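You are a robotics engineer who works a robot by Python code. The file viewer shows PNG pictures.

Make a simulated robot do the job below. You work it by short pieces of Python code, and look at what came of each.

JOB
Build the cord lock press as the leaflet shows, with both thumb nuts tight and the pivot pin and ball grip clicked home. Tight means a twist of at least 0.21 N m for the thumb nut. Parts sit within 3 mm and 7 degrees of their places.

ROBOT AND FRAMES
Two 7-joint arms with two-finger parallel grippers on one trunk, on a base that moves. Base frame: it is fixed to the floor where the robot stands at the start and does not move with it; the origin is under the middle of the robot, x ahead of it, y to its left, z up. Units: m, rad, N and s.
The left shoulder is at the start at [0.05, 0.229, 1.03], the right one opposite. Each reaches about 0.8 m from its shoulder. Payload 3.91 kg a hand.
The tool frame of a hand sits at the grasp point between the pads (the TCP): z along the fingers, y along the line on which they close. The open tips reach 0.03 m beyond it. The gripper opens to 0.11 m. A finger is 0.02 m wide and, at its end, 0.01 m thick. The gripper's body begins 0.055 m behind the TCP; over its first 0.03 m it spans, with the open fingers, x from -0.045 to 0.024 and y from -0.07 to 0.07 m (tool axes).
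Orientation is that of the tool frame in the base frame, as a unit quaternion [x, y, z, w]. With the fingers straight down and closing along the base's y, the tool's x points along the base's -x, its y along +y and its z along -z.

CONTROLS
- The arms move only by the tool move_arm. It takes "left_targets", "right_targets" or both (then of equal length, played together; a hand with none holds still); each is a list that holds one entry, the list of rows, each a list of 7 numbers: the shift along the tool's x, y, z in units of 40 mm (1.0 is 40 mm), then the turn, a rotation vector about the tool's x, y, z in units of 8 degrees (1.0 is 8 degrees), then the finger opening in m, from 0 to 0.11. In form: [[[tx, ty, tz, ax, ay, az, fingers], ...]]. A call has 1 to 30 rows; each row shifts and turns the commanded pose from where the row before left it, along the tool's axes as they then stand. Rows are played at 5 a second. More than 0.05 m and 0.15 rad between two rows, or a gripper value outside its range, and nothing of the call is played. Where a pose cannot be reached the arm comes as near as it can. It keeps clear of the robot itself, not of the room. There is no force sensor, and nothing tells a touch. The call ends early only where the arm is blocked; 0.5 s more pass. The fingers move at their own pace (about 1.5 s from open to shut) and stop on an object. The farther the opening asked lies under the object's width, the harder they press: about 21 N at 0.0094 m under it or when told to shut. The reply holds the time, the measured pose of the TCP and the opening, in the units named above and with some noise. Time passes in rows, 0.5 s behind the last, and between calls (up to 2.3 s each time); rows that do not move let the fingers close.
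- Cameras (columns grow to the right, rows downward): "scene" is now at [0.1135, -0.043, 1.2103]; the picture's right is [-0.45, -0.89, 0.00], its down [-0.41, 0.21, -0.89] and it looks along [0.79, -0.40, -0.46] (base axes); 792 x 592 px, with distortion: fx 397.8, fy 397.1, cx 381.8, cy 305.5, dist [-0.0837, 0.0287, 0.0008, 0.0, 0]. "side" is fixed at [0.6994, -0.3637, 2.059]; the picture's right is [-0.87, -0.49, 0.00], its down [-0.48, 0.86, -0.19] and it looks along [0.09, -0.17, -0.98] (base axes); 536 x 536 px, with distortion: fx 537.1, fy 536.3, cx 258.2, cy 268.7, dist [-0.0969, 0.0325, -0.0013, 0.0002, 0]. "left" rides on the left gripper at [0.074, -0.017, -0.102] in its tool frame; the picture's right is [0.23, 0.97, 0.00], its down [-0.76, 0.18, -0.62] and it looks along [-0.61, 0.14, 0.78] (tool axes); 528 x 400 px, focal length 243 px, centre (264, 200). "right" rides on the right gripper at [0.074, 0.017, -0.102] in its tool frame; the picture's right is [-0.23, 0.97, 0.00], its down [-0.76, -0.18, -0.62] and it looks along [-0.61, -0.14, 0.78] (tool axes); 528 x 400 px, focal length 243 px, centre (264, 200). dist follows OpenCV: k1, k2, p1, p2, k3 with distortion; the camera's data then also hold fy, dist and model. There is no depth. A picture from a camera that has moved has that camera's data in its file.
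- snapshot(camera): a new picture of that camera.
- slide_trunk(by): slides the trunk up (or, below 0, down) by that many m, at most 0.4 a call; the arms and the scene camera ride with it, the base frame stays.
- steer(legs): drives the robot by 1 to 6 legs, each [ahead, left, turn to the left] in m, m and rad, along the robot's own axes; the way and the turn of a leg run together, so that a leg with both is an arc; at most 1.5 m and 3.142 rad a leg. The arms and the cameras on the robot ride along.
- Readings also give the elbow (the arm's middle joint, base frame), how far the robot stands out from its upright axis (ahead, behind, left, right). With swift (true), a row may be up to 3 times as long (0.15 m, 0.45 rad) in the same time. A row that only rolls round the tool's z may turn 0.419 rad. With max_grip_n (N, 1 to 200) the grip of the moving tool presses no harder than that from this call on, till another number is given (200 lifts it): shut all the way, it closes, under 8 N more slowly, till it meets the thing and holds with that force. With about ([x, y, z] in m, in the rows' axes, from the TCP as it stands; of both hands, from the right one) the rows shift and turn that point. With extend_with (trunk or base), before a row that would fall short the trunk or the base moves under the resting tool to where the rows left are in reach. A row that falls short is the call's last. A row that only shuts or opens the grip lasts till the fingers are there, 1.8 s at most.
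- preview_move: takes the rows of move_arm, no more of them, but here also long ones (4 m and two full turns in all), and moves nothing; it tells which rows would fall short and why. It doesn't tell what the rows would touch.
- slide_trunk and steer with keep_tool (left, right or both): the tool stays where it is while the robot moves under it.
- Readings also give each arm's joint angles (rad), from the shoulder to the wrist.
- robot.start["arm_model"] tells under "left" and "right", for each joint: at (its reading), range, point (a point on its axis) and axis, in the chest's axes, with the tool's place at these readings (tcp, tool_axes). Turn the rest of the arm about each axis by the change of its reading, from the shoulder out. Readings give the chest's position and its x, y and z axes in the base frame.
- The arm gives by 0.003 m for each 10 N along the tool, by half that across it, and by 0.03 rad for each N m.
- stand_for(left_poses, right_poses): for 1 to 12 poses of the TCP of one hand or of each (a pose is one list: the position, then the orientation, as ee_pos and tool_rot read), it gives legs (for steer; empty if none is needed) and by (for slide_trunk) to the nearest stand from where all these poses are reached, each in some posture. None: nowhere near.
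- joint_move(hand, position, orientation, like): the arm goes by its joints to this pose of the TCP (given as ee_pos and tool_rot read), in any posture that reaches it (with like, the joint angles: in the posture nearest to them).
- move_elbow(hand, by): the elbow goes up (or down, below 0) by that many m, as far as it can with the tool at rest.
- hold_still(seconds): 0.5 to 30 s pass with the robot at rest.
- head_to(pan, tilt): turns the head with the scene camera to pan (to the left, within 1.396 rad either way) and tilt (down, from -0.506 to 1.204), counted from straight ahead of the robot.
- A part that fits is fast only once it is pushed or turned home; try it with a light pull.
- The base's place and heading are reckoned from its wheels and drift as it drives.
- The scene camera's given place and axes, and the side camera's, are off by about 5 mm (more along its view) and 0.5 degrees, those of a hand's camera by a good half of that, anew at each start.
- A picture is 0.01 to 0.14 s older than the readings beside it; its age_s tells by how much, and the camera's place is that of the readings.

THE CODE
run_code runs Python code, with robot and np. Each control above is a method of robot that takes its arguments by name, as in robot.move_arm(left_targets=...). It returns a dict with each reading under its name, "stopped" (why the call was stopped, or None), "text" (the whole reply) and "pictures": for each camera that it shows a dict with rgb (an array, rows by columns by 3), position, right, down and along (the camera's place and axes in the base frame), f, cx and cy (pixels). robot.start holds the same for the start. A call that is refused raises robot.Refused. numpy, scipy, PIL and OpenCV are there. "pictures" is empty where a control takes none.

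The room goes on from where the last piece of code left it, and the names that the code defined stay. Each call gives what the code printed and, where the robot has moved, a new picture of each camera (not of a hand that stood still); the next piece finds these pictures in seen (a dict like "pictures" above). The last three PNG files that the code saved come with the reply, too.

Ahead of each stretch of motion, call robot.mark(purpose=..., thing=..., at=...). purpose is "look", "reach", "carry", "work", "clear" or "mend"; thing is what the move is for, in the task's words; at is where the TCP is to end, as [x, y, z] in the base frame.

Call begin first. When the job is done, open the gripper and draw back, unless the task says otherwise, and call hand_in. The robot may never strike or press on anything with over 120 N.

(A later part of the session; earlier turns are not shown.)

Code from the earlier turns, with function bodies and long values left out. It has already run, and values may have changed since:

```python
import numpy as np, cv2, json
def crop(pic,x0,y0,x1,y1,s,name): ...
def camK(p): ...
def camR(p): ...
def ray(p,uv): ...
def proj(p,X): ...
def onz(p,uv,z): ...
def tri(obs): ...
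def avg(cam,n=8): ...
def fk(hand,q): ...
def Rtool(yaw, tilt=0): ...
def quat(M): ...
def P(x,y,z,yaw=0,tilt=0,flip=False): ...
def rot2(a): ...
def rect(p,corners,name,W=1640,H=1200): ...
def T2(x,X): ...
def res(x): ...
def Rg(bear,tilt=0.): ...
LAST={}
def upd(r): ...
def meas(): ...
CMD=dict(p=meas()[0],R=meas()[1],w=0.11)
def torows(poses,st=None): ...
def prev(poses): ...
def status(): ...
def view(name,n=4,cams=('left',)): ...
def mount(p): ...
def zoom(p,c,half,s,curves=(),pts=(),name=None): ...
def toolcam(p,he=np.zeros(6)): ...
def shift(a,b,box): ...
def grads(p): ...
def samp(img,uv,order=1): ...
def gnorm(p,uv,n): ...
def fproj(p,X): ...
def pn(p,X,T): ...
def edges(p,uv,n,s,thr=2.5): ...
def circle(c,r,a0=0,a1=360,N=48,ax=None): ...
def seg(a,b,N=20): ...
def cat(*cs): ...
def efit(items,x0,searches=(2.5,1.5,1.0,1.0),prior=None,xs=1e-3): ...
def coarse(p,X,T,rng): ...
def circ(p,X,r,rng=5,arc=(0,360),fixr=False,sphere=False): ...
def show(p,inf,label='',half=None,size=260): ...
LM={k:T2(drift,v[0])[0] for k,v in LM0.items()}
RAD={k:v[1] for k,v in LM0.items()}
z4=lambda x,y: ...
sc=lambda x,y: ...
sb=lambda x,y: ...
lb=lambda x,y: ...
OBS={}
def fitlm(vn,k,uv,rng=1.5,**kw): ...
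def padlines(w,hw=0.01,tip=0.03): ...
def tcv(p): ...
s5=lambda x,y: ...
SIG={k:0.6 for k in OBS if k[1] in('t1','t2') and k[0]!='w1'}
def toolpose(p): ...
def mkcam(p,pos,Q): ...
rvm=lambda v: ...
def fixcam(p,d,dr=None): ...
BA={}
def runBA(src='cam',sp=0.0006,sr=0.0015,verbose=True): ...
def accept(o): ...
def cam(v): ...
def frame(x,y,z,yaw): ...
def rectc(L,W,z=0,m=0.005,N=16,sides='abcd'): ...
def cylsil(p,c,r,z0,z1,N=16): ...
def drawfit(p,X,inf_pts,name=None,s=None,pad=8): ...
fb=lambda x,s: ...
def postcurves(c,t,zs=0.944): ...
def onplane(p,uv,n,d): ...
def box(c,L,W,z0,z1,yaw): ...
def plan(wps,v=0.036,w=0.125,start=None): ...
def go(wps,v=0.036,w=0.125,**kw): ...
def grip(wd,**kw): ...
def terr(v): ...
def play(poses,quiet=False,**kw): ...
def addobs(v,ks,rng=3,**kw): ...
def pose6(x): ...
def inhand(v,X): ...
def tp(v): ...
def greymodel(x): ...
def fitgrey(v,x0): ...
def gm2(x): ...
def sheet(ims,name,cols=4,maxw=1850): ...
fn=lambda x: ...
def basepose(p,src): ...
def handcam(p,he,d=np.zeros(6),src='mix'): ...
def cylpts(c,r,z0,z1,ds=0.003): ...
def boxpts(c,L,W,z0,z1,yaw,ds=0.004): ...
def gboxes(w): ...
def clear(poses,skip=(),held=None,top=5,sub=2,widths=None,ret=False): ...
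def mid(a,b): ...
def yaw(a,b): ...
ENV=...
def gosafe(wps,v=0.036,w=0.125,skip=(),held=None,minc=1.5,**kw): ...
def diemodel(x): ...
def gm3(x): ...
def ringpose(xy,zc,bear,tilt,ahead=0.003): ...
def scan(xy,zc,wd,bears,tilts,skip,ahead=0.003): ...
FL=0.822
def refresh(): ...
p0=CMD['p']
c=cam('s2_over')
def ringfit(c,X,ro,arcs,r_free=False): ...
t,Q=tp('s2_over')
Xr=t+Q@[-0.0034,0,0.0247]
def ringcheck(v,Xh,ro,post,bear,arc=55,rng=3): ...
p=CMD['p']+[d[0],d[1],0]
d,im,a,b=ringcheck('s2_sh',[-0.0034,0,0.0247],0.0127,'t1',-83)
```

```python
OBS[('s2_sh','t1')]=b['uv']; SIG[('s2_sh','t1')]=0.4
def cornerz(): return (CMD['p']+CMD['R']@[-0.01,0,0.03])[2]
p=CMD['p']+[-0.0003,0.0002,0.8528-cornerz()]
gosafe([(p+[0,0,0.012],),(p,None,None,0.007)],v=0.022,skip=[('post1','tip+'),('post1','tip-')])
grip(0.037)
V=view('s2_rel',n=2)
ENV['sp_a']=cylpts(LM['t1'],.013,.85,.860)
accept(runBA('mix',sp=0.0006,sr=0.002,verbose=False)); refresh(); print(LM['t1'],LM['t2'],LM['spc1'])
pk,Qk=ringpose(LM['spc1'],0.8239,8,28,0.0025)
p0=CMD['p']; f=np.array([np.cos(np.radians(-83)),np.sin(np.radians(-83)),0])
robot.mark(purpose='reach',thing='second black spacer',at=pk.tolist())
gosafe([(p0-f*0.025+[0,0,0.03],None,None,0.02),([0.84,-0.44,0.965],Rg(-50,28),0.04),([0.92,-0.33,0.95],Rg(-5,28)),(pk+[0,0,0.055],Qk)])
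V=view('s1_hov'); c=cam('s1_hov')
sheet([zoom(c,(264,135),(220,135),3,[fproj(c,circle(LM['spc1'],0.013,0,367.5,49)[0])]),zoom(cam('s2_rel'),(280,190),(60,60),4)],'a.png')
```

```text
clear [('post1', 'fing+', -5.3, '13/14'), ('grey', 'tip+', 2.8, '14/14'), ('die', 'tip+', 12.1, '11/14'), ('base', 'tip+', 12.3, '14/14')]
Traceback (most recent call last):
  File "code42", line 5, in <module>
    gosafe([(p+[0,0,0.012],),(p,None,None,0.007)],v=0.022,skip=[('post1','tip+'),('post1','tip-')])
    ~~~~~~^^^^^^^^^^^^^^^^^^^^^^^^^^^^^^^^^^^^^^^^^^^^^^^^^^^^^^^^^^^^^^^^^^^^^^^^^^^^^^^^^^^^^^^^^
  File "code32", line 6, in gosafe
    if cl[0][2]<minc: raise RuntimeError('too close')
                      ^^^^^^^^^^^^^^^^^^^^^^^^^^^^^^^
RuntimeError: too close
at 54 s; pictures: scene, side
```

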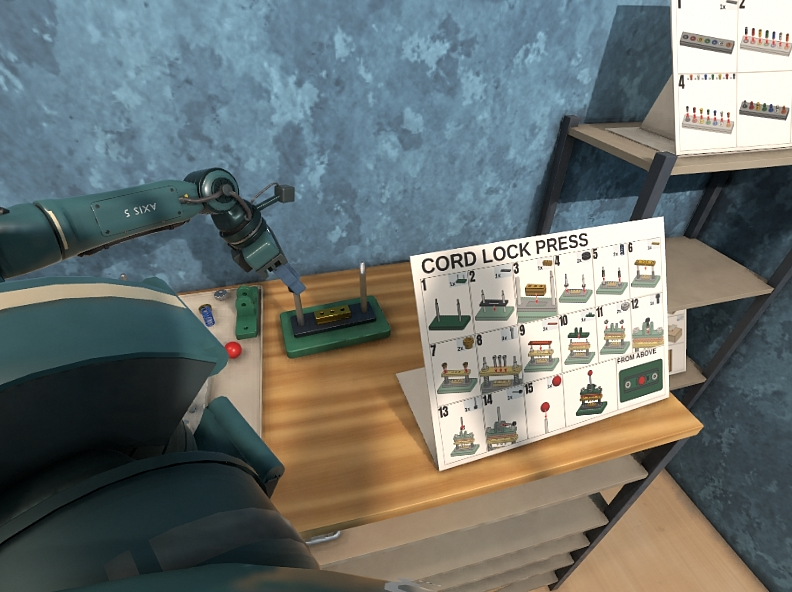

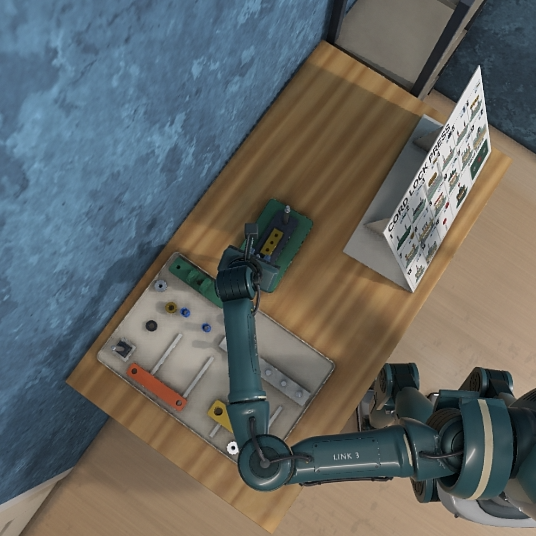

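```python
def gosafe(wps,v=0.036,w=0.125,skip=(),held=None,minc=1.5,**kw):
    ps=plan(wps,v,w); t=prev(ps)['text']
    if 'every row' not in t: raise RuntimeError(t)
    holding=CMD['w']<LAST['left_width']-0.0015
    cl=clear(ps,skip,held,ret=True,widths=LAST['left_width'] if holding and ps[-1][2]==CMD['w'] else None); print('clear',[(a,b,float(c),d) for a,b,c,d in cl[:4]])
    if cl[0][2]<minc: raise RuntimeError('too close')
    return play(ps,**kw)
p=CMD['p']+[-0.0003,0.0002,0.8528-cornerz()]
gosafe([(p+[0,0,0.012],),(p,None,None,0.007)],v=0.022)
grip(0.037)
V=view('s2_rel',n=2)
ENV['sp_a']=cylpts(LM['t1'],.013,.85,.860)
accept(runBA('mix',sp=0.0006,sr=0.002,verbose=False)); refresh(); print(LM['t1'],LM['t2'],LM['spc1'])
pk,Qk=ringpose(LM['spc1'],0.8239,8,28,0.0025)
p0=CMD['p']; f=np.array([np.cos(np.radians(-83)),np.sin(np.radians(-83)),0])
robot.mark(purpose='reach',thing='second black spacer',at=pk.tolist())
gosafe([(p0-f*0.025+[0,0,0.03],None,None,0.02),([0.84,-0.44,0.965],Rg(-50,28),0.04),([0.92,-0.33,0.95],Rg(-5,28)),(pk+[0,0,0.055],Qk)])
V=view('s1_hov'); c=cam('s1_hov')
sheet([zoom(c,(264,135),(220,135),3,[fproj(c,circle(LM['spc1'],0.013,0,367.5,49)[0])]),zoom(cam('s2_rel'),(280,190),(60,60),4)],'a.png')
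```

```text
clear [('grey', 'tip-', 3.0, '14/14'), ('post1', 'tip+', 4.8, '1/14'), ('die', 'tip+', 11.4, '11/14'), ('base', 'tip+', 12.3, '14/14')]
t 55.8 tcp [ 0.8141 -0.5355  0.8839] err mm [-0.8  0.2 -0.1] rot mrad [ 2.5 -5.4 -4.1] w 0.0249 q [1.552, 1.737, -1.97, 1.56, -1.22, 0.75, -0.728] elb [0.6228, -0.2402, 1.172] chest [0.1341, -0.4643, 1.1811]  
t 56.4 tcp [ 0.8142 -0.5353  0.8838] err mm [-0.7  0.4 -0.2] rot mrad [ 2.5 -5.4 -4.1] w 0.0374 q [1.552, 1.737, -1.97, 1.559, -1.218, 0.75, -0.73] elb [0.6228, -0.2402, 1.172] chest [0.1341, -0.4643, 1.1811]  
[ 0.8148 -0.5434  0.9626] [ 0.8152 -0.6663  0.9626] [ 0.9551 -0.3017  0.831 ]
clear [('sp_a', 'tip+', 4.3, '1/34'), ('grey', 'tip+', 5.7, '1/34'), ('post1', 'rail', 9.4, '1/34'), ('die', 'tip+', 13.9, '1/34')]
t 60.3 tcp [ 0.9468 -0.303   0.9112] err mm [-0.6 -0.2  1.1] rot mrad [-1.5  2.5 -1.7] w 0.0402 q [1.484, 1.874, -1.874, 1.257, -1.778, 0.834, 0.791] elb [0.5963, -0.2079, 1.1805] chest [0.1341, -0.4629, 1.1813]
at 60 s; pictures: scene, left, side, a.png
```

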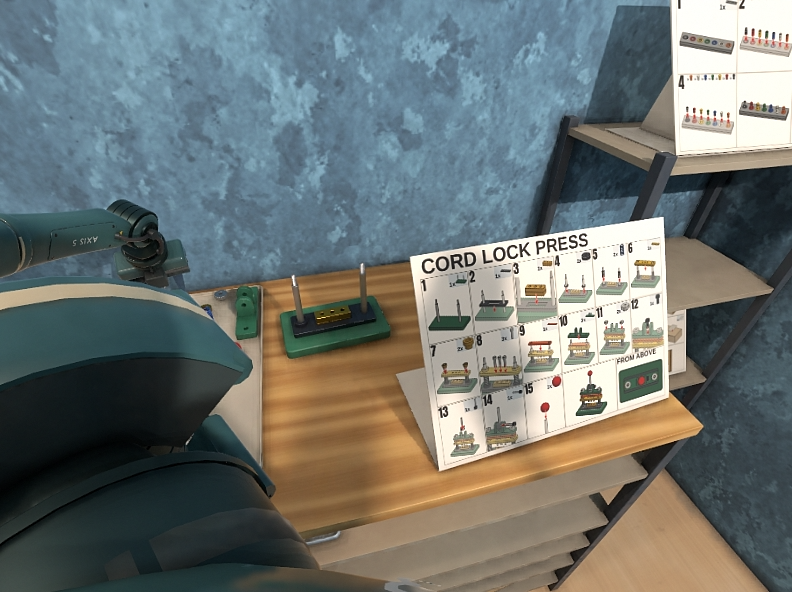

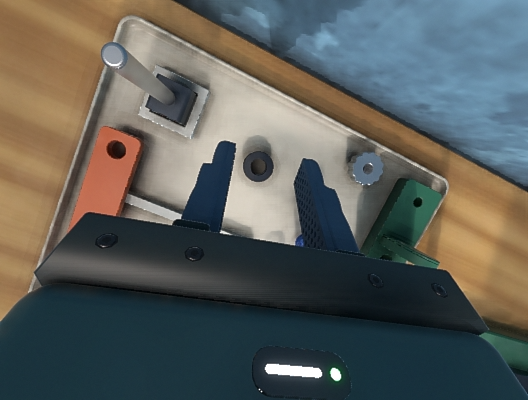

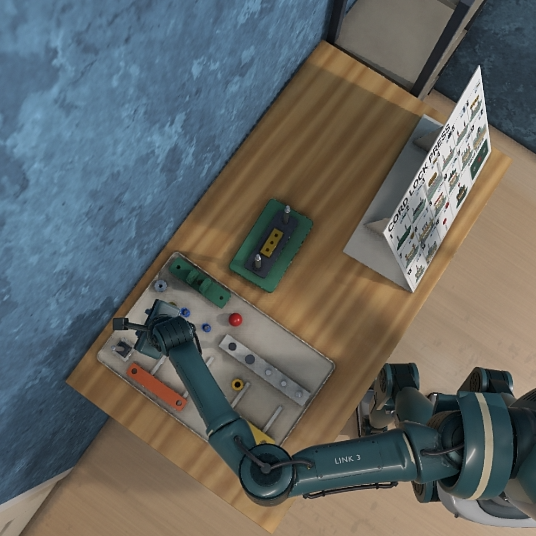

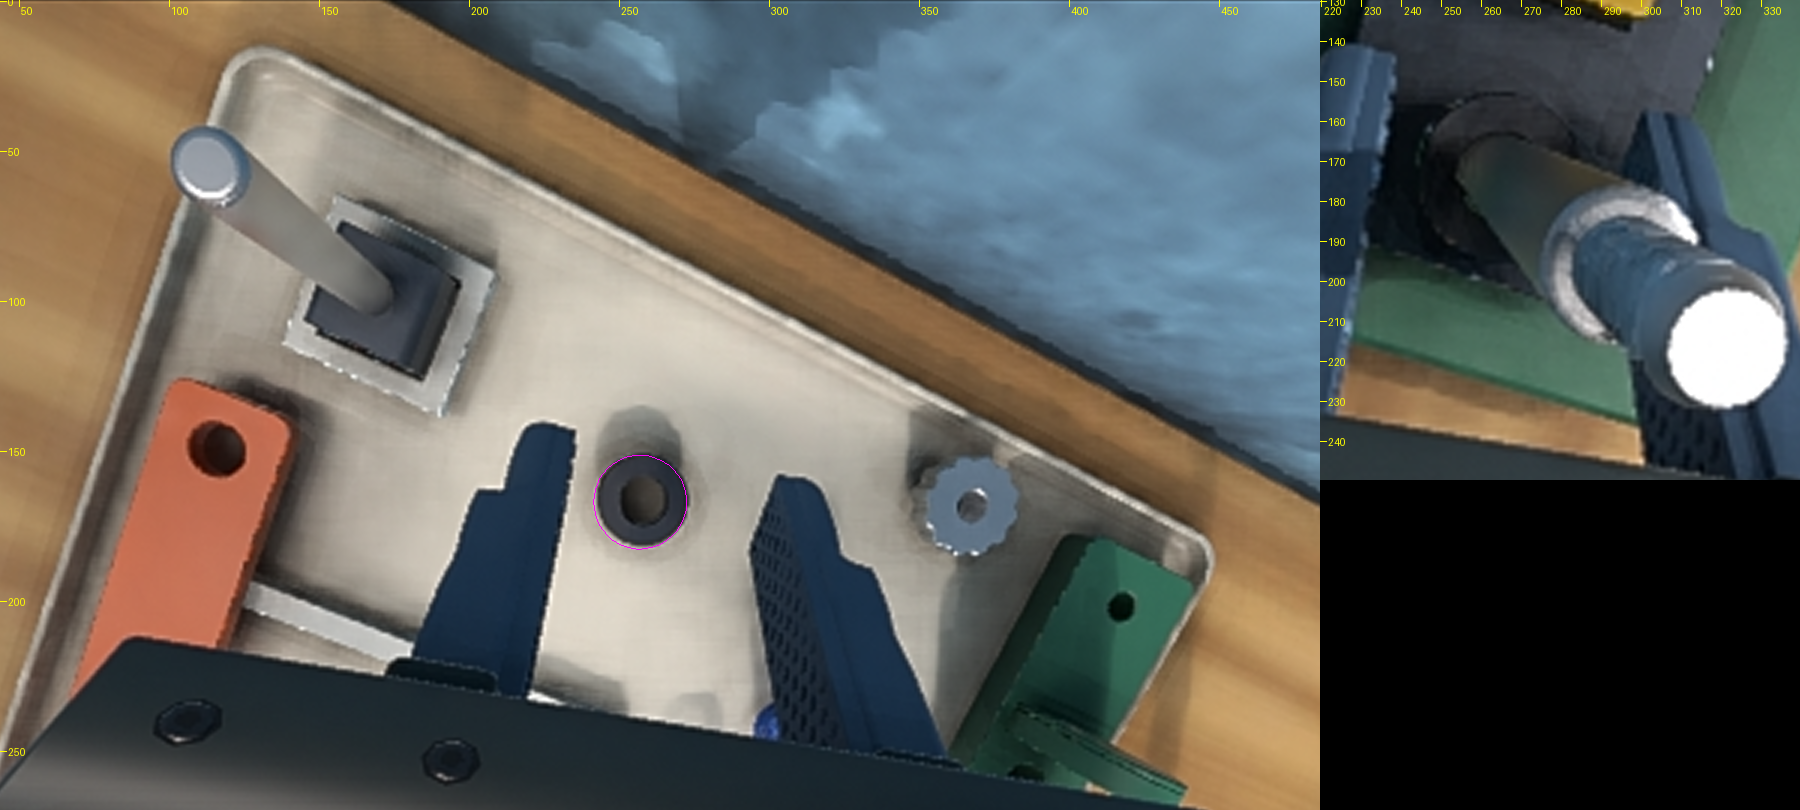

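```python
RAD.update(nutF=.0042,nutN=.0042,levtop=.0038)
ims=addobs('s1_hov',['spc1','o1','b1','nutF','levtop'],rng=4)
OBS[('S0','levtop')]=np.array(sb(153,182)); OBS[('D0','levtop')]=np.array(sc(134,673)); SIG[('S0','levtop')]=SIG[('D0','levtop')]=0.7
sheet(ims,'a.png',8)
wa=[onz(c,uv,0.82) for uv in [(185,5),(480,165)]]; print('wall',wa)
dw=(wa[1]-wa[0])/np.linalg.norm(wa[1]-wa[0]); ENV['wall']=np.vstack([seg(wa[0]-dw*0.2+[0,0,z],wa[0]+dw*0.7+[0,0,z],60)[0] for z in np.arange(0,0.5,0.015)])
accept(runBA('mix',sp=0.0006,sr=0.002,verbose=False)); refresh()
for k in ['spc1','o1','b1','nutF','levtop']: print(k,LM[k],BA['det']['s1_hov'][k])
def pickring(v,k,X,bear,tilt,zc,ahead,minc=1.0):
    off=tp(v)[0]-CMD['p']; p,Q=ringpose(X,zc,bear,tilt,ahead); p=p-off*[1,1,0.5]
    gosafe([(p+[0,0,0.015],Q),(p,None,None,0.008)],v=0.022,minc=minc)
    grip(0.0); del ENV[k]
here=circ(cam('s1_hov'),LM['spc1'],0.0068,rng=1)['X']
pickring('s1_hov','spc1',here,8,28,0.8239,0.0025)
V=view('s1_closed',n=2); Xh=inhand('s1_closed',ringfit(cam('s1_closed'),LM['spc1'],0.0127,[(8-55,8+55),(188-55,188+55)])['X']); print(Xh)
Qh=Rg(-60,28); ph=np.array([LM['t2'][0],LM['t2'][1],0.9585])-Qh@Xh+[0.001,-0.0005,0]
robot.mark(purpose='carry',thing='second black spacer',at=(ph-[0,0,0.098]).tolist())
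p0=CMD['p']
gosafe([(p0+[0,0,0.06],None,None,0.025),([0.88,-0.50,1.015],Rg(-30,28)),(ph+[0,0,0.026],Qh),(ph,None,None,0.009)],minc=1.0)
V=view('s1_stud'); d,im,a,b=ringcheck('s1_stud',Xh,0.0127,'t2',-60); sheet([im],'b.png')
```

```text
s1_hov spc1 r 6.74 d mm [ 0.47 -0.57] med 0.28
s1_hov o1 r 6.76 d mm [ 0.89 -0.86] med 0.08
s1_hov b1 r 4.28 d mm [0.28 0.15] med 0.12
s1_hov nutF r 4.35 d mm [ 1.01 -1.18] med 0.17
s1_hov levtop r 3.77 d mm [ 1.63 -0.49] med 0.09
wall [array([ 1.0517, -0.2104,  0.82  ]), array([ 1.0296, -0.5087,  0.82  ])]
spc1 [ 0.9552 -0.3019  0.8311] [ 0.0025 -0.0044]
o1 [ 0.9322 -0.1961  0.8382] [-0.0271  0.0024]
b1 [ 0.9738 -0.4487  0.8363] [ 0.081  -0.0085]
nutF [ 0.9851 -0.3907  0.8364] [-0.0948  0.0251]
levtop [ 0.9797 -0.2233  0.9237] [0.0012 0.0044]
clear [('floor', 'tip+', 1.7, '12/12'), ('spc1', 'tip-', 6.6, '8/12'), ('bush1', 'fing+', 9.6, '12/12'), ('spr1', 'box', 26.1, '12/12')]
t 61.8 tcp [ 0.9472 -0.3032  0.8549] err mm [-1.4  0.  -0. ] rot mrad [-0.6  2.6 -5.6] w 0.0402 q [1.442, 1.777, -2.059, 1.169, -1.693, 0.642, 0.836] elb [0.6136, -0.2302, 1.1751] chest [0.1331, -0.4637, 1.1774]  
t 62.5 tcp [ 0.9469 -0.3037  0.8549] err mm [-1.7 -0.5 -0. ] rot mrad [-0.4  0.6 -5.6] w 0.0248 q [1.44, 1.778, -2.058, 1.173, -1.696, 0.642, 0.84] elb [0.6136, -0.2302, 1.1751] chest [0.1331, -0.4639, 1.1774]  
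[-0.0029  0.0001  0.025 ]
clear [('floor', 'tip+', 6.6, '1/38'), ('post2', 'tip+', 7.9, '35/38'), ('bush1', 'fing+', 17.9, '1/38'), ('spr1', 'box', 30.1, '1/38')]
t 67.3 tcp [ 0.8109 -0.659   0.9827] err mm [-0.7 -0.   0.8] rot mrad [-3.5 -0.9  2.5] w 0.0248 q [1.408, 1.513, -1.489, 1.656, -1.702, 1.011, 0.246] elb [0.6526, -0.3022, 1.1716] chest [0.1343, -0.4648, 1.1788]  
ring [ 0.8163 -0.6668  0.959 ] 12.66 0.13 post [ 0.8154 -0.668   0.9627] 0.16 corr mm [-0.956 -1.267]
at 67 s; pictures: scene, left, side, a.png, b.png
```

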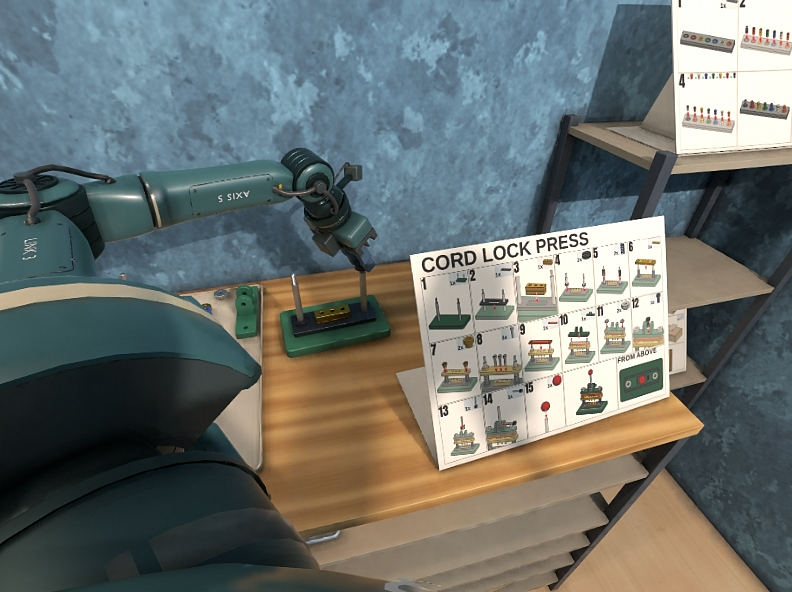

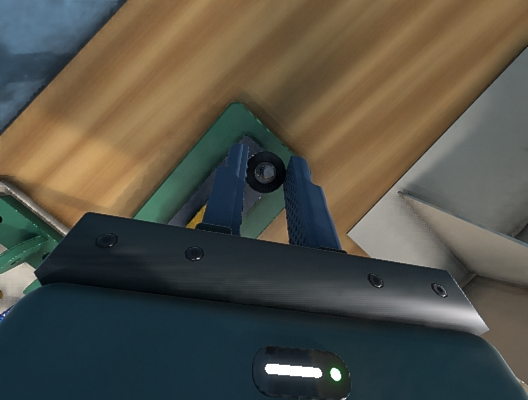

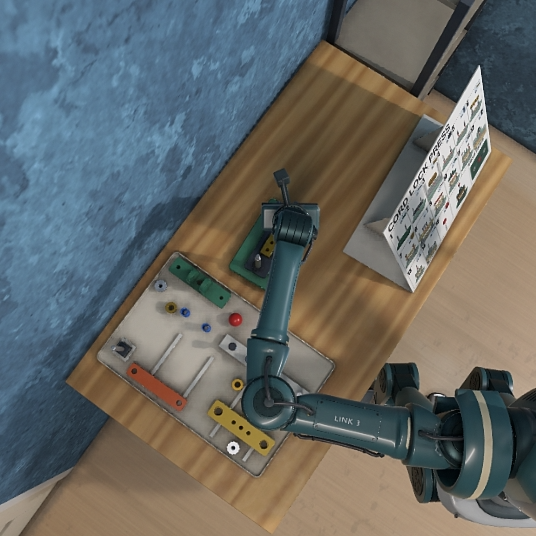

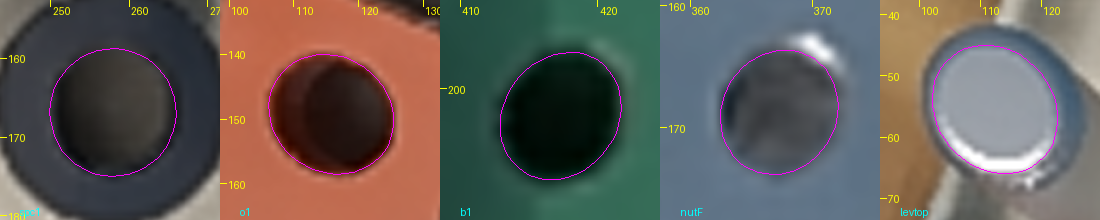

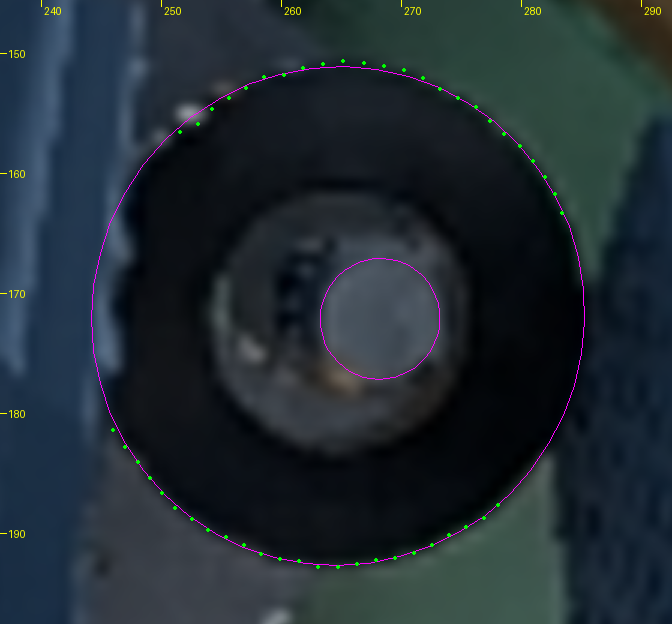

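```python
OBS[('s1_stud','t2')]=b['uv']; SIG[('s1_stud','t2')]=0.6
def slide(d,dz_slow,zc_end,minc=1.5):
    p=CMD['p']+[d[0],d[1],0]; pe=p+[0,0,zc_end-cornerz()]
    gosafe([(p-[0,0,0.003],None,None,0.003),(p-[0,0,dz_slow],None,None,0.005),(pe+[0,0,0.012],None,None,0.02),(pe,None,None,0.007)],minc=minc)
slide([-0.0009,-0.0012],0.016,0.8528)
V=view('s1_low',n=2); c=cam('s1_low'); t,Q=tp('s1_low'); 
im=zoom(c,(280,185),(55,50),6,[fproj(c,circle(t+Q@Xh,0.0127,0,367.5,49)[0])])
grip(0.037)
ENV['sp_b']=cylpts(LM['t2'],.013,.85,.860)
ims=[im]
for v,k in [('w2','spr1'),('w2','spr2'),('g_pre','spr1'),('g_pre','spr2'),('s2_hov','spr2'),('w1','spr1'),('w1','spr2')]:
    c=cam(v); X=LM[k]
    ims.append(zoom(c,fproj(c,X-[0,0,0.015])[0],(50,45) if v=='g_pre' else (35,30),4 if v=='g_pre' else 6,[fproj(c,circle([X[0],X[1],z],0.0097,0,367.5,49)[0]) for z in (FL,X[2])]))
sheet(ims,'a.png',5); print(LM['spr1'],LM['spr2'])
for k in ['spr1','spr2']:
    print(k); scan(LM[k],0.833,0.036,[-90,-70,-50,-30,-10,10],[28],[k],0.005)
```

```text
clear [('grey', 'tip+', 2.8, '22/22'), ('post2', 'tip-', 5.6, '8/22'), ('die', 'tip-', 9.8, '22/22'), ('base', 'tip-', 12.3, '22/22')]
t 69.8 tcp [ 0.8097 -0.6601  0.8843] err mm [-1.   0.1  0.3] rot mrad [-3.5 -0.9  2.5] w 0.0248 q [1.227, 1.435, -1.6, 1.571, -1.768, 0.723, 0.298] elb [0.6601, -0.3262, 1.1604] chest [0.1334, -0.4644, 1.1829]  
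t 70.4 tcp [ 0.8096 -0.6602  0.8842] err mm [-1.1 -0.   0.2] rot mrad [-3.5 -0.9  2.5] w 0.0371 q [1.227, 1.435, -1.6, 1.571, -1.768, 0.723, 0.298] elb [0.6604, -0.3231, 1.1623] chest [0.1334, -0.4645, 1.1829]  
[ 0.9031 -0.3676  0.86  ] [ 0.8427 -0.363   0.86  ]
spr1
28 -90:bush1/tip- -4.6 d0.58 | -70:bush1/tip- -4.8 d0.54 | -50:bush1/tip- -3.1 d0.51 | -30:bush1/tip- 0.5 d0.49 | -10:bush1/tip- 6.5 d0.47 | 10:bush1/tip- 14.0 d0.47
spr2
28 -90:spr1/fing- 16.0 d0.52 | -70:rack/tip+ 18.0 d0.49 | -50:pin/car+ 14.4 d0.46 | -30:pin/box 9.5 d0.43 | -10:pin/box 9.4 d0.41 | 10:pin/box 9.4 d0.41
at 70 s; pictures: scene, left, side, a.png
```

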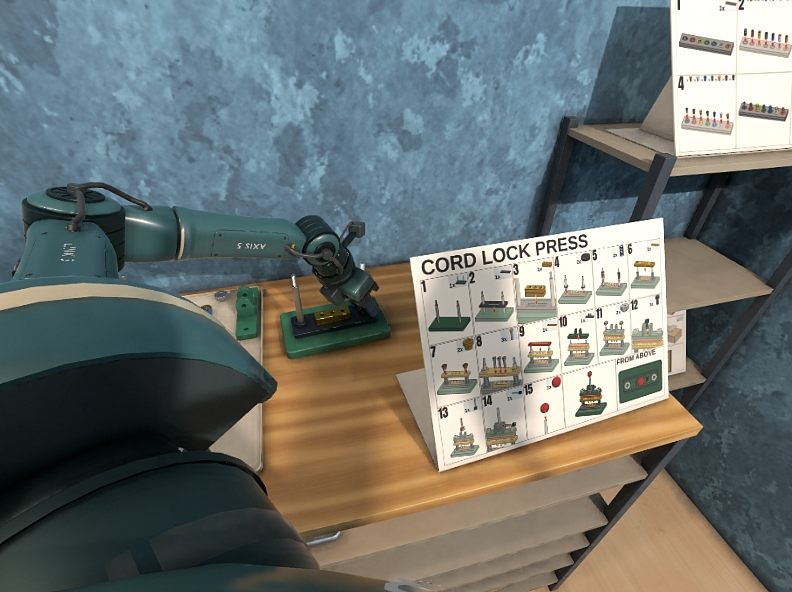

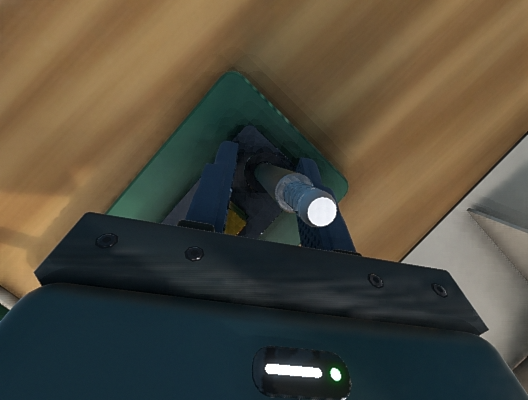

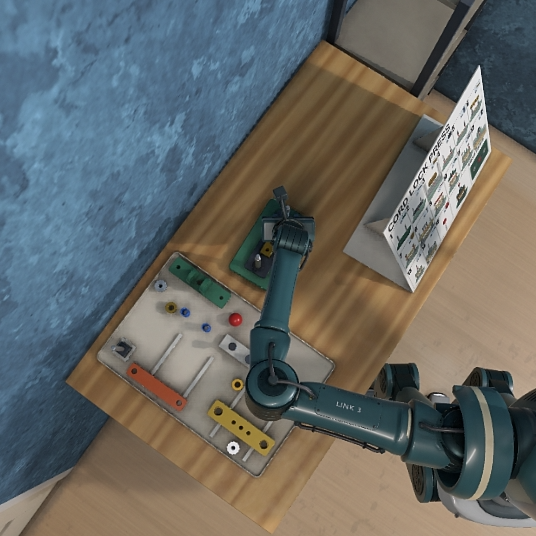

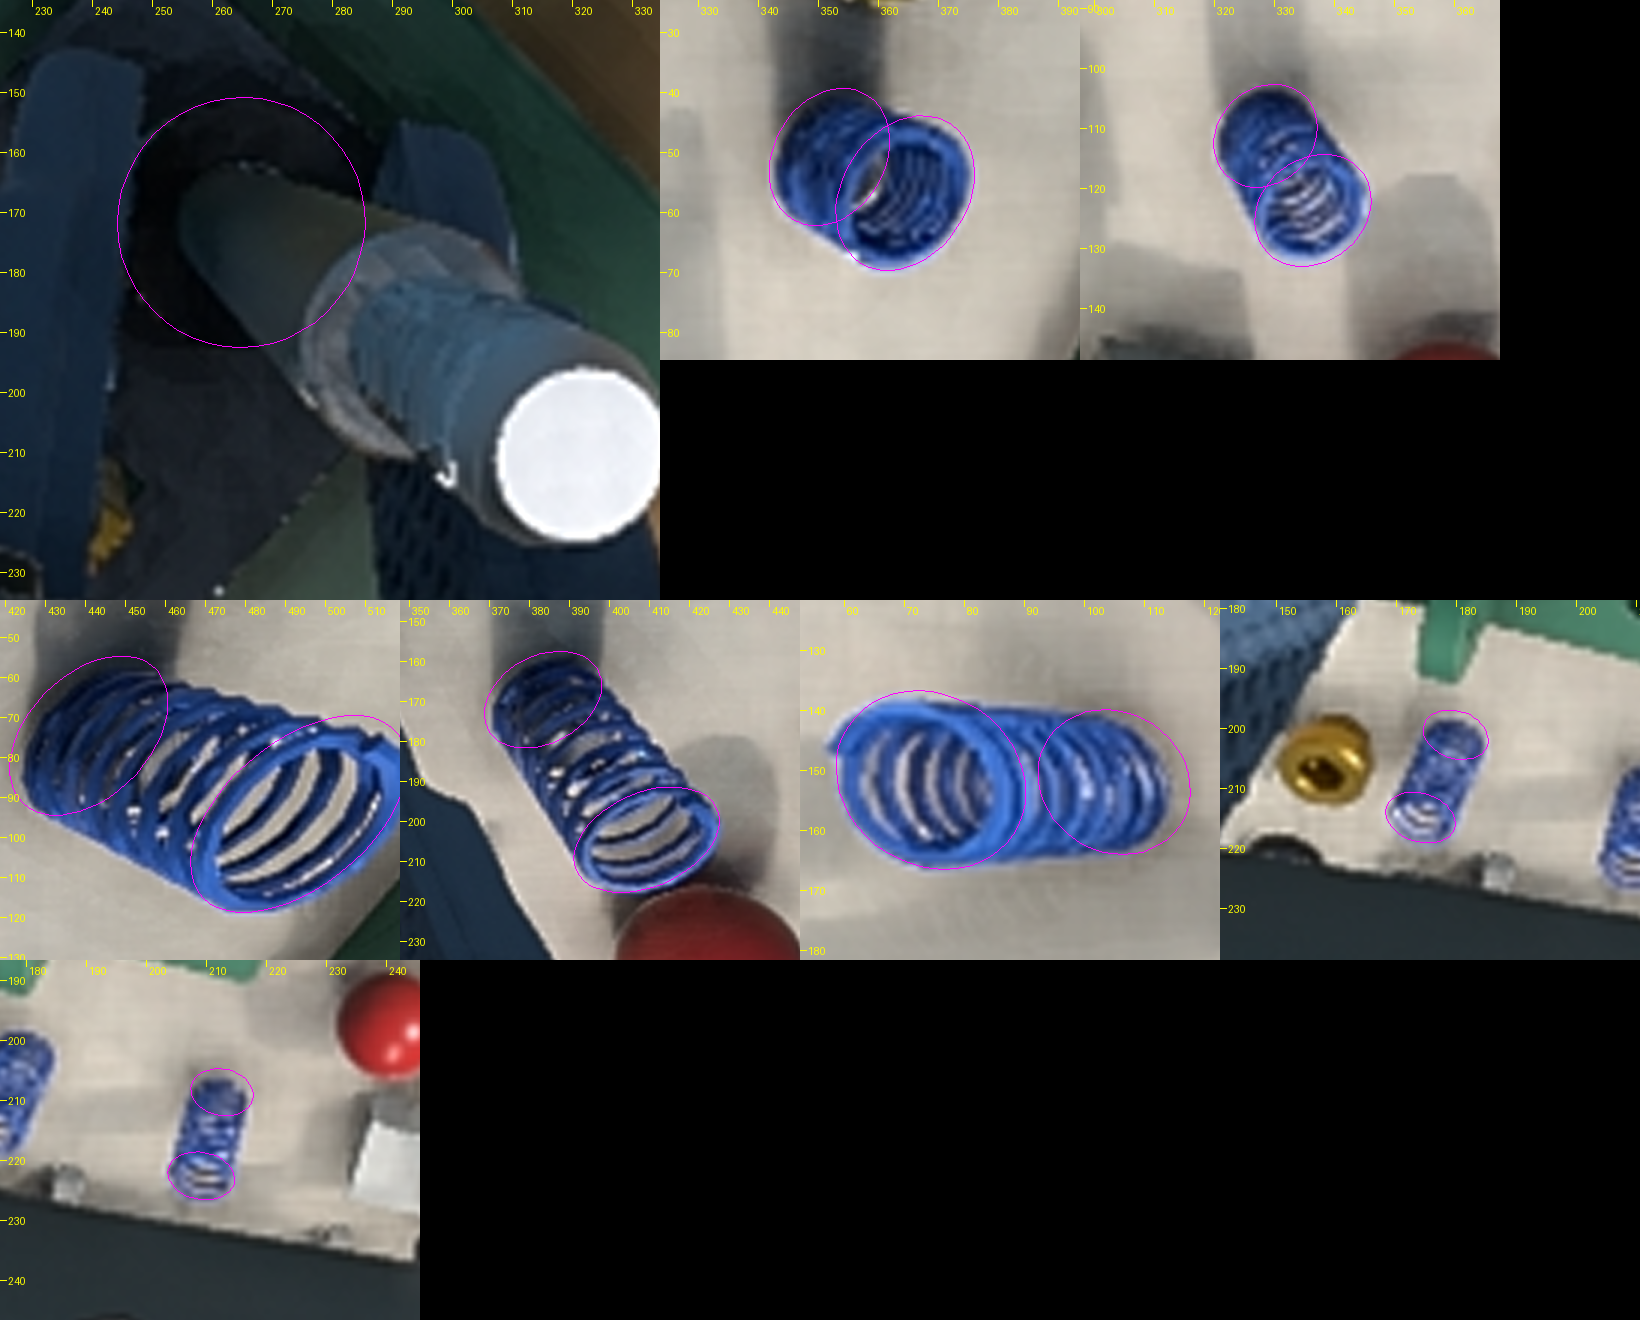

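```python
def fdir(b): return np.array([np.cos(np.radians(b)),np.sin(np.radians(b)),0])
pk,Qk=ringpose(LM['spr2'],0.833,-70,28,0.005)
p0=CMD['p']
robot.mark(purpose='reach',thing='spring',at=pk.tolist())
gosafe([(p0-fdir(-60)*0.012+[0,0,0.05],None,None,0.025),([0.79,-0.61,1.0],None,0.036),([0.81,-0.48,1.005],Rg(-68,28)),(pk+[0,-0.01,0.085],Qk),(pk+[0,0,0.045],Qk)])
V=view('r2_hov'); c=cam('r2_hov')
a=ringfit(c,LM['spr2'],0.009,[(0,360)],True); print(a['X'],a['r'],a['med'],LM['spr2'])
b=circ(c,LM['spr2'],0.0069,rng=2); print(b['X'],b['r'],b['med'])
sheet([zoom(c,(264,135),(220,135),2.5),zoom(c,fproj(c,LM['spr2'])[0],(24,24),14,[a['curve'],b['curve']])],'a.png')
```

```text
clear [('sp_b', 'tip-', 4.7, '1/30'), ('grey', 'tip+', 6.7, '1/30'), ('post2', 'rail', 8.0, '1/30'), ('die', 'tip-', 10.8, '1/30')]
t 73.8 tcp [ 0.8391 -0.3535  0.9078] err mm [-0.1 -0.1 -1.4] rot mrad [ 4.8 -2.9  0.5] w 0.0359 q [1.576, 2.101, -1.902, 1.471, -1.129, 0.915, -0.946] elb [0.5491, -0.1574, 1.1712] chest [0.1345, -0.4641, 1.1795]  
[ 0.8439 -0.3616  0.86  ] 0.009032226192843246 0.19173267058453805 [ 0.8427 -0.363   0.86  ]
[ 0.842  -0.3617  0.86  ] 0.007314435213333978 0.3992629788083245
at 74 s; pictures: scene, left, side, a.png
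```

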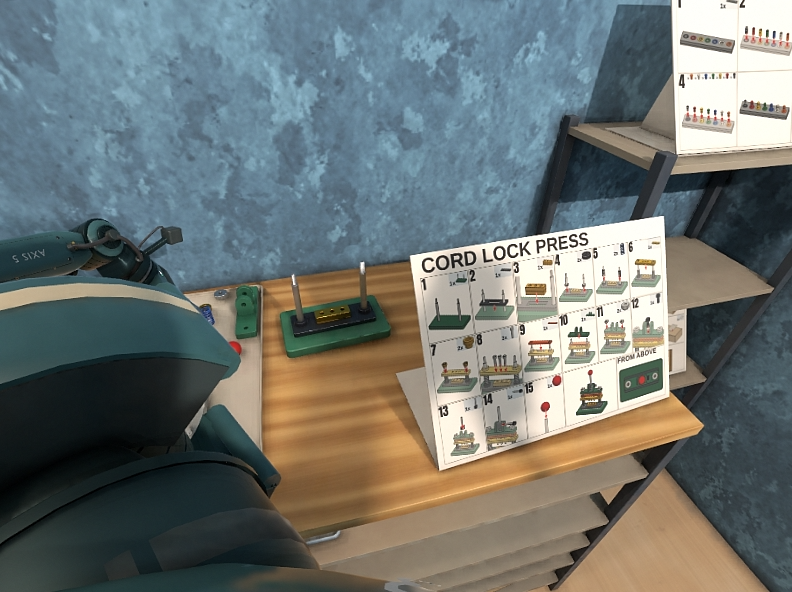

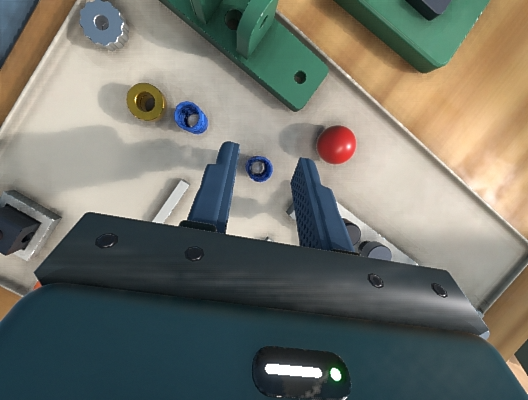

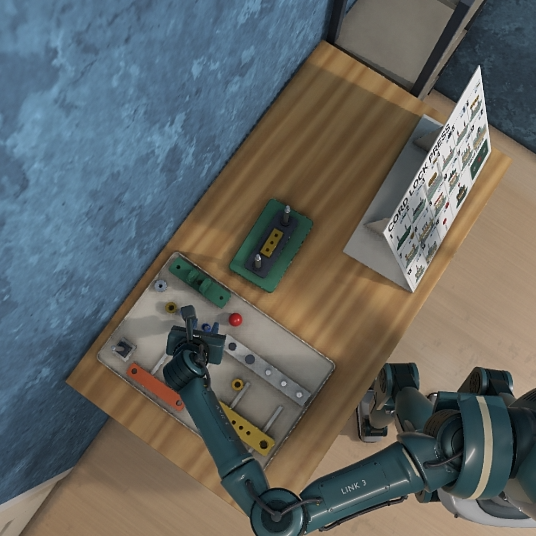

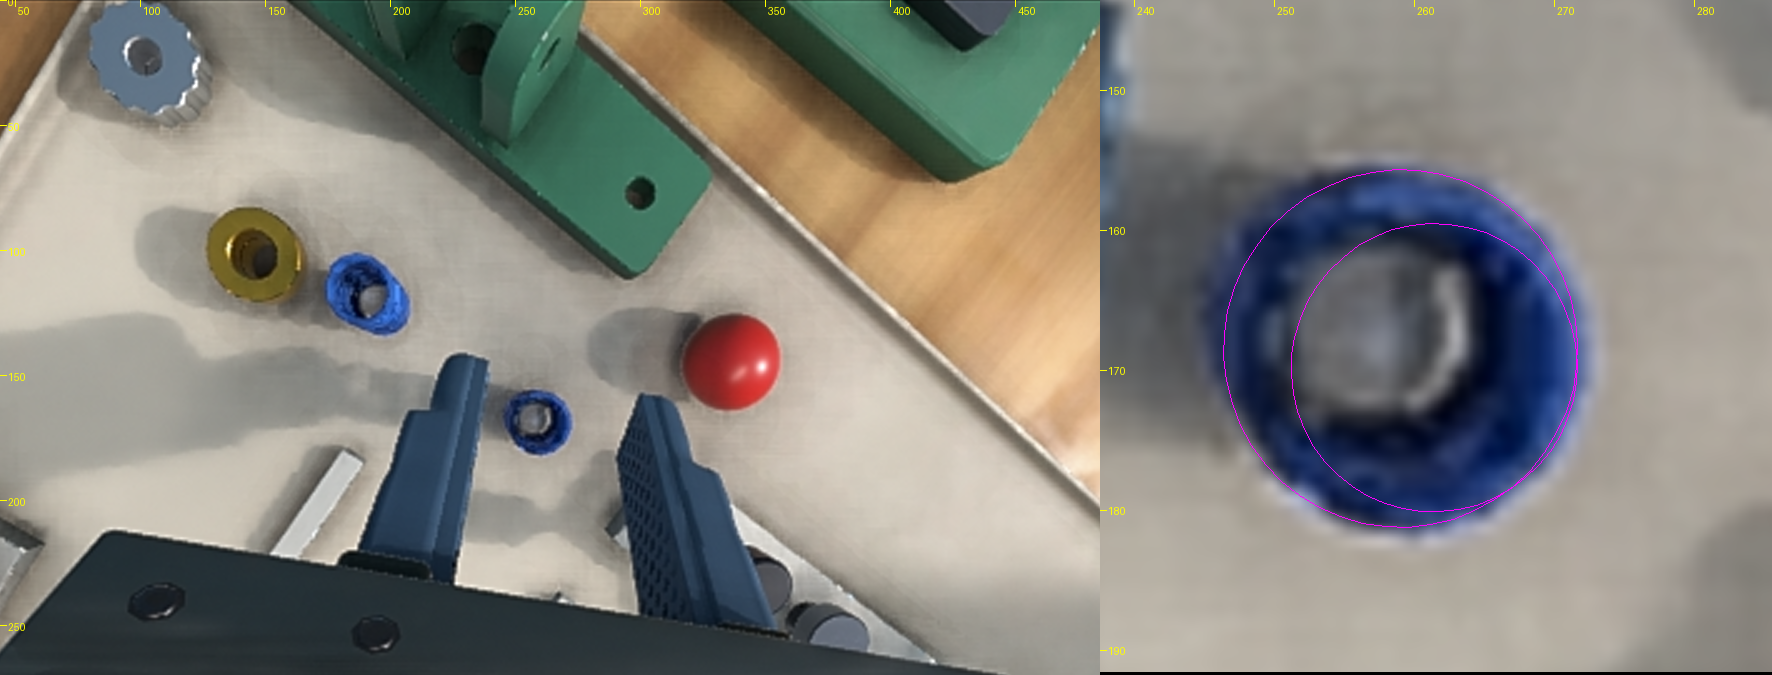

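```python
ims=addobs('r2_hov',['bush1','b2','ball','nutF'],rng=3)
pickring('r2_hov','spr2',[0.8432,-0.3617],-70,28,0.833,0.005)
V=view('r2_closed',n=3); c=cam('r2_closed'); t,Q=tp('r2_closed')
a=ringfit(c,np.array([0.8432,-0.3617,0.8595]),0.009,[(-70-50,-70+50),(110-50,110+50)]); Xh=inhand('r2_closed',a['X']); print(Xh,a['r'],a['med'])
ims.append(zoom(c,fproj(c,a['X'])[0],(28,26),8,[a['curve']],a['pts'][0])); sheet(ims,'a.png',5)
Xh[1]=0
Qh=Rg(-70,28); ph=np.array([0.8156,-0.5440,0.9825])-Qh@Xh+[0.0005,0,0]
robot.mark(purpose='carry',thing='spring',at=(ph-[0,0,0.085]).tolist())
p0=CMD['p']
gosafe([(p0+[0,0,0.04],None,None,0.018),([0.825,-0.45,1.02],),(ph+[0,0,0.030],Qh),(ph,None,None,0.009)],minc=1.0)
V=view('r2_stud'); d,im,a,b=ringcheck('r2_stud',Xh,0.009,'t1',-70,arc=50); sheet([im],'b.png')
```

```text
r2_hov bush1 r 6.66 d mm [0.18 1.08] med 0.27
r2_hov b2 r 4.53 d mm [0.51 1.5 ] med 0.14
r2_hov ball r 15.33 d mm [0.23 1.08] med 0.17
r2_hov nutF r 4.39 d mm [0.18 1.31] med 0.18
clear [('spr2', 'tip+', 7.4, '6/10'), ('floor', 'tip+', 11.4, '10/10'), ('rack', 'tip+', 18.2, '10/10'), ('spr1', 'tip-', 20.0, '4/10')]
t 75.0 tcp [ 0.8397 -0.3531  0.8665] err mm [ 0.2 -1.1  2. ] rot mrad [ 4.8 -2.9  0.5] w 0.0359 q [1.637, 2.056, -2.073, 1.408, -1.07, 0.813, -1.026] elb [0.5553, -0.1632, 1.16] chest [0.1344, -0.4642, 1.1795]  
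t 75.7 tcp [ 0.839  -0.3528  0.8646] err mm [-0.5 -0.8  0.1] rot mrad [ 4.8 -2.9  0.5] w 0.018 q [1.637, 2.056, -2.075, 1.408, -1.068, 0.812, -1.03] elb [0.5553, -0.1632, 1.16] chest [0.1343, -0.4641, 1.1795]  
[0.0078 0.0001 0.0093] 0.009097823444409315 0.21756319412609806
clear [('post1', 'tip+', 4.1, '26/28'), ('floor', 'tip+', 14.1, '1/28'), ('rack', 'fing+', 26.8, '1/28'), ('spr1', 'tip-', 28.1, '2/28')]
t 79.0 tcp [ 0.8126 -0.5338  0.9879] err mm [ 0.3 -0.4  0.8] rot mrad [ 4.8 -2.9  0.5] w 0.018 q [1.395, 1.859, -1.534, 1.744, -1.417, 0.958, -0.278] elb [0.6012, -0.2122, 1.1951] chest [0.134, -0.4644, 1.1842]  
ring [ 0.8159 -0.544   0.9828] 9.0 0.33 post [ 0.8158 -0.5437  0.9626] 0.43 corr mm [-0.0505  0.2325]
at 79 s; pictures: scene, left, side, a.png, b.png
```

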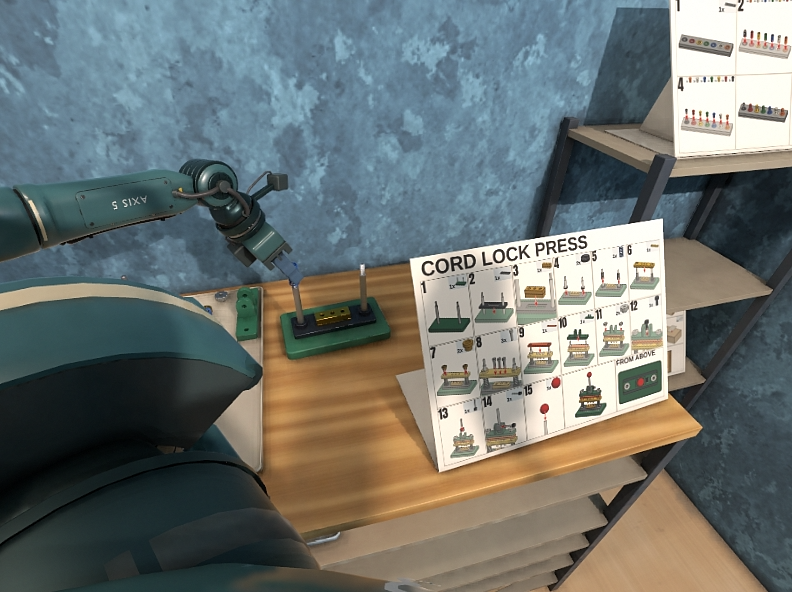

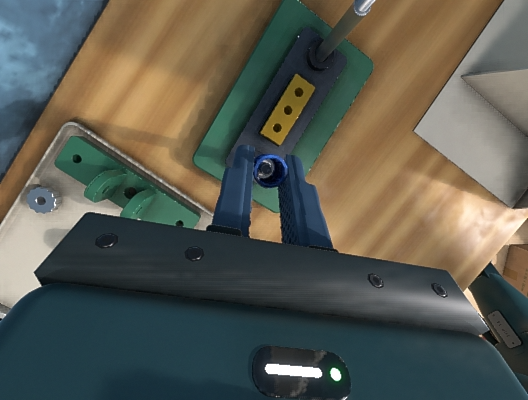

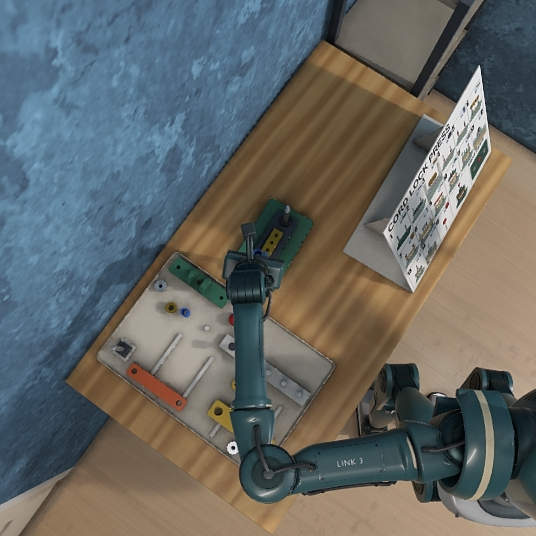

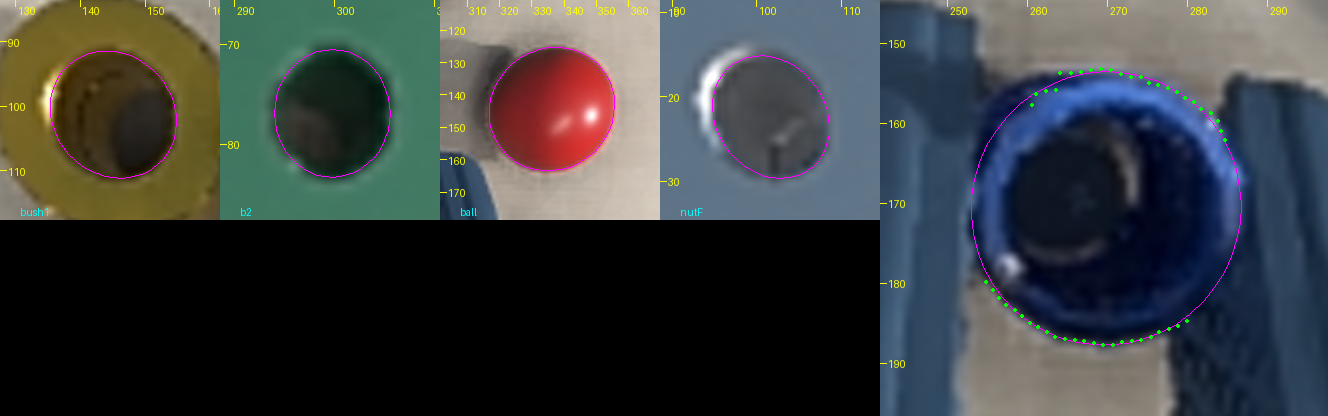

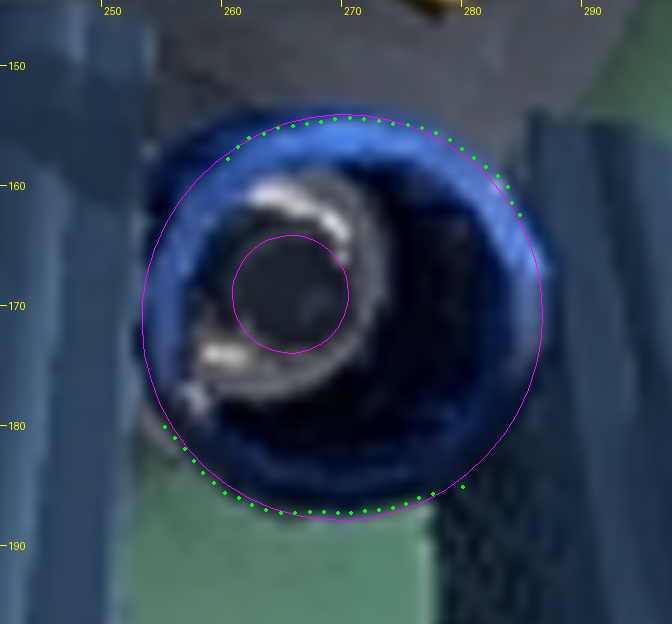

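```python
V=view('r2_stud',n=10); c=cam('r2_stud'); cg=dict(c); cg['gam']=0.55
Xs=a['X']
cur=[(fproj(c,circle([Xs[0],Xs[1],z],r_,0,367.5,49)[0]),col) for z,r_,col in [(0.9626,0.003,(255,0,0)),(0.941,0.006,(0,255,0)),(0.9465,0.0068,(255,255,0))]]
sheet([zoom(cg,(268,170),(22,22),18),zoom(cg,(268,170),(22,22),18,cur)],'a.png')
ims=addobs('r2_stud',['b1','nutF'],rng=3)
```

```text
r2_stud b1 r 4.33 d mm [ 0.29 -1.02] med 0.1
r2_stud nutF r 4.2 d mm [ 0.72 -0.28] med 0.15
at 79 s; pictures: a.png
```

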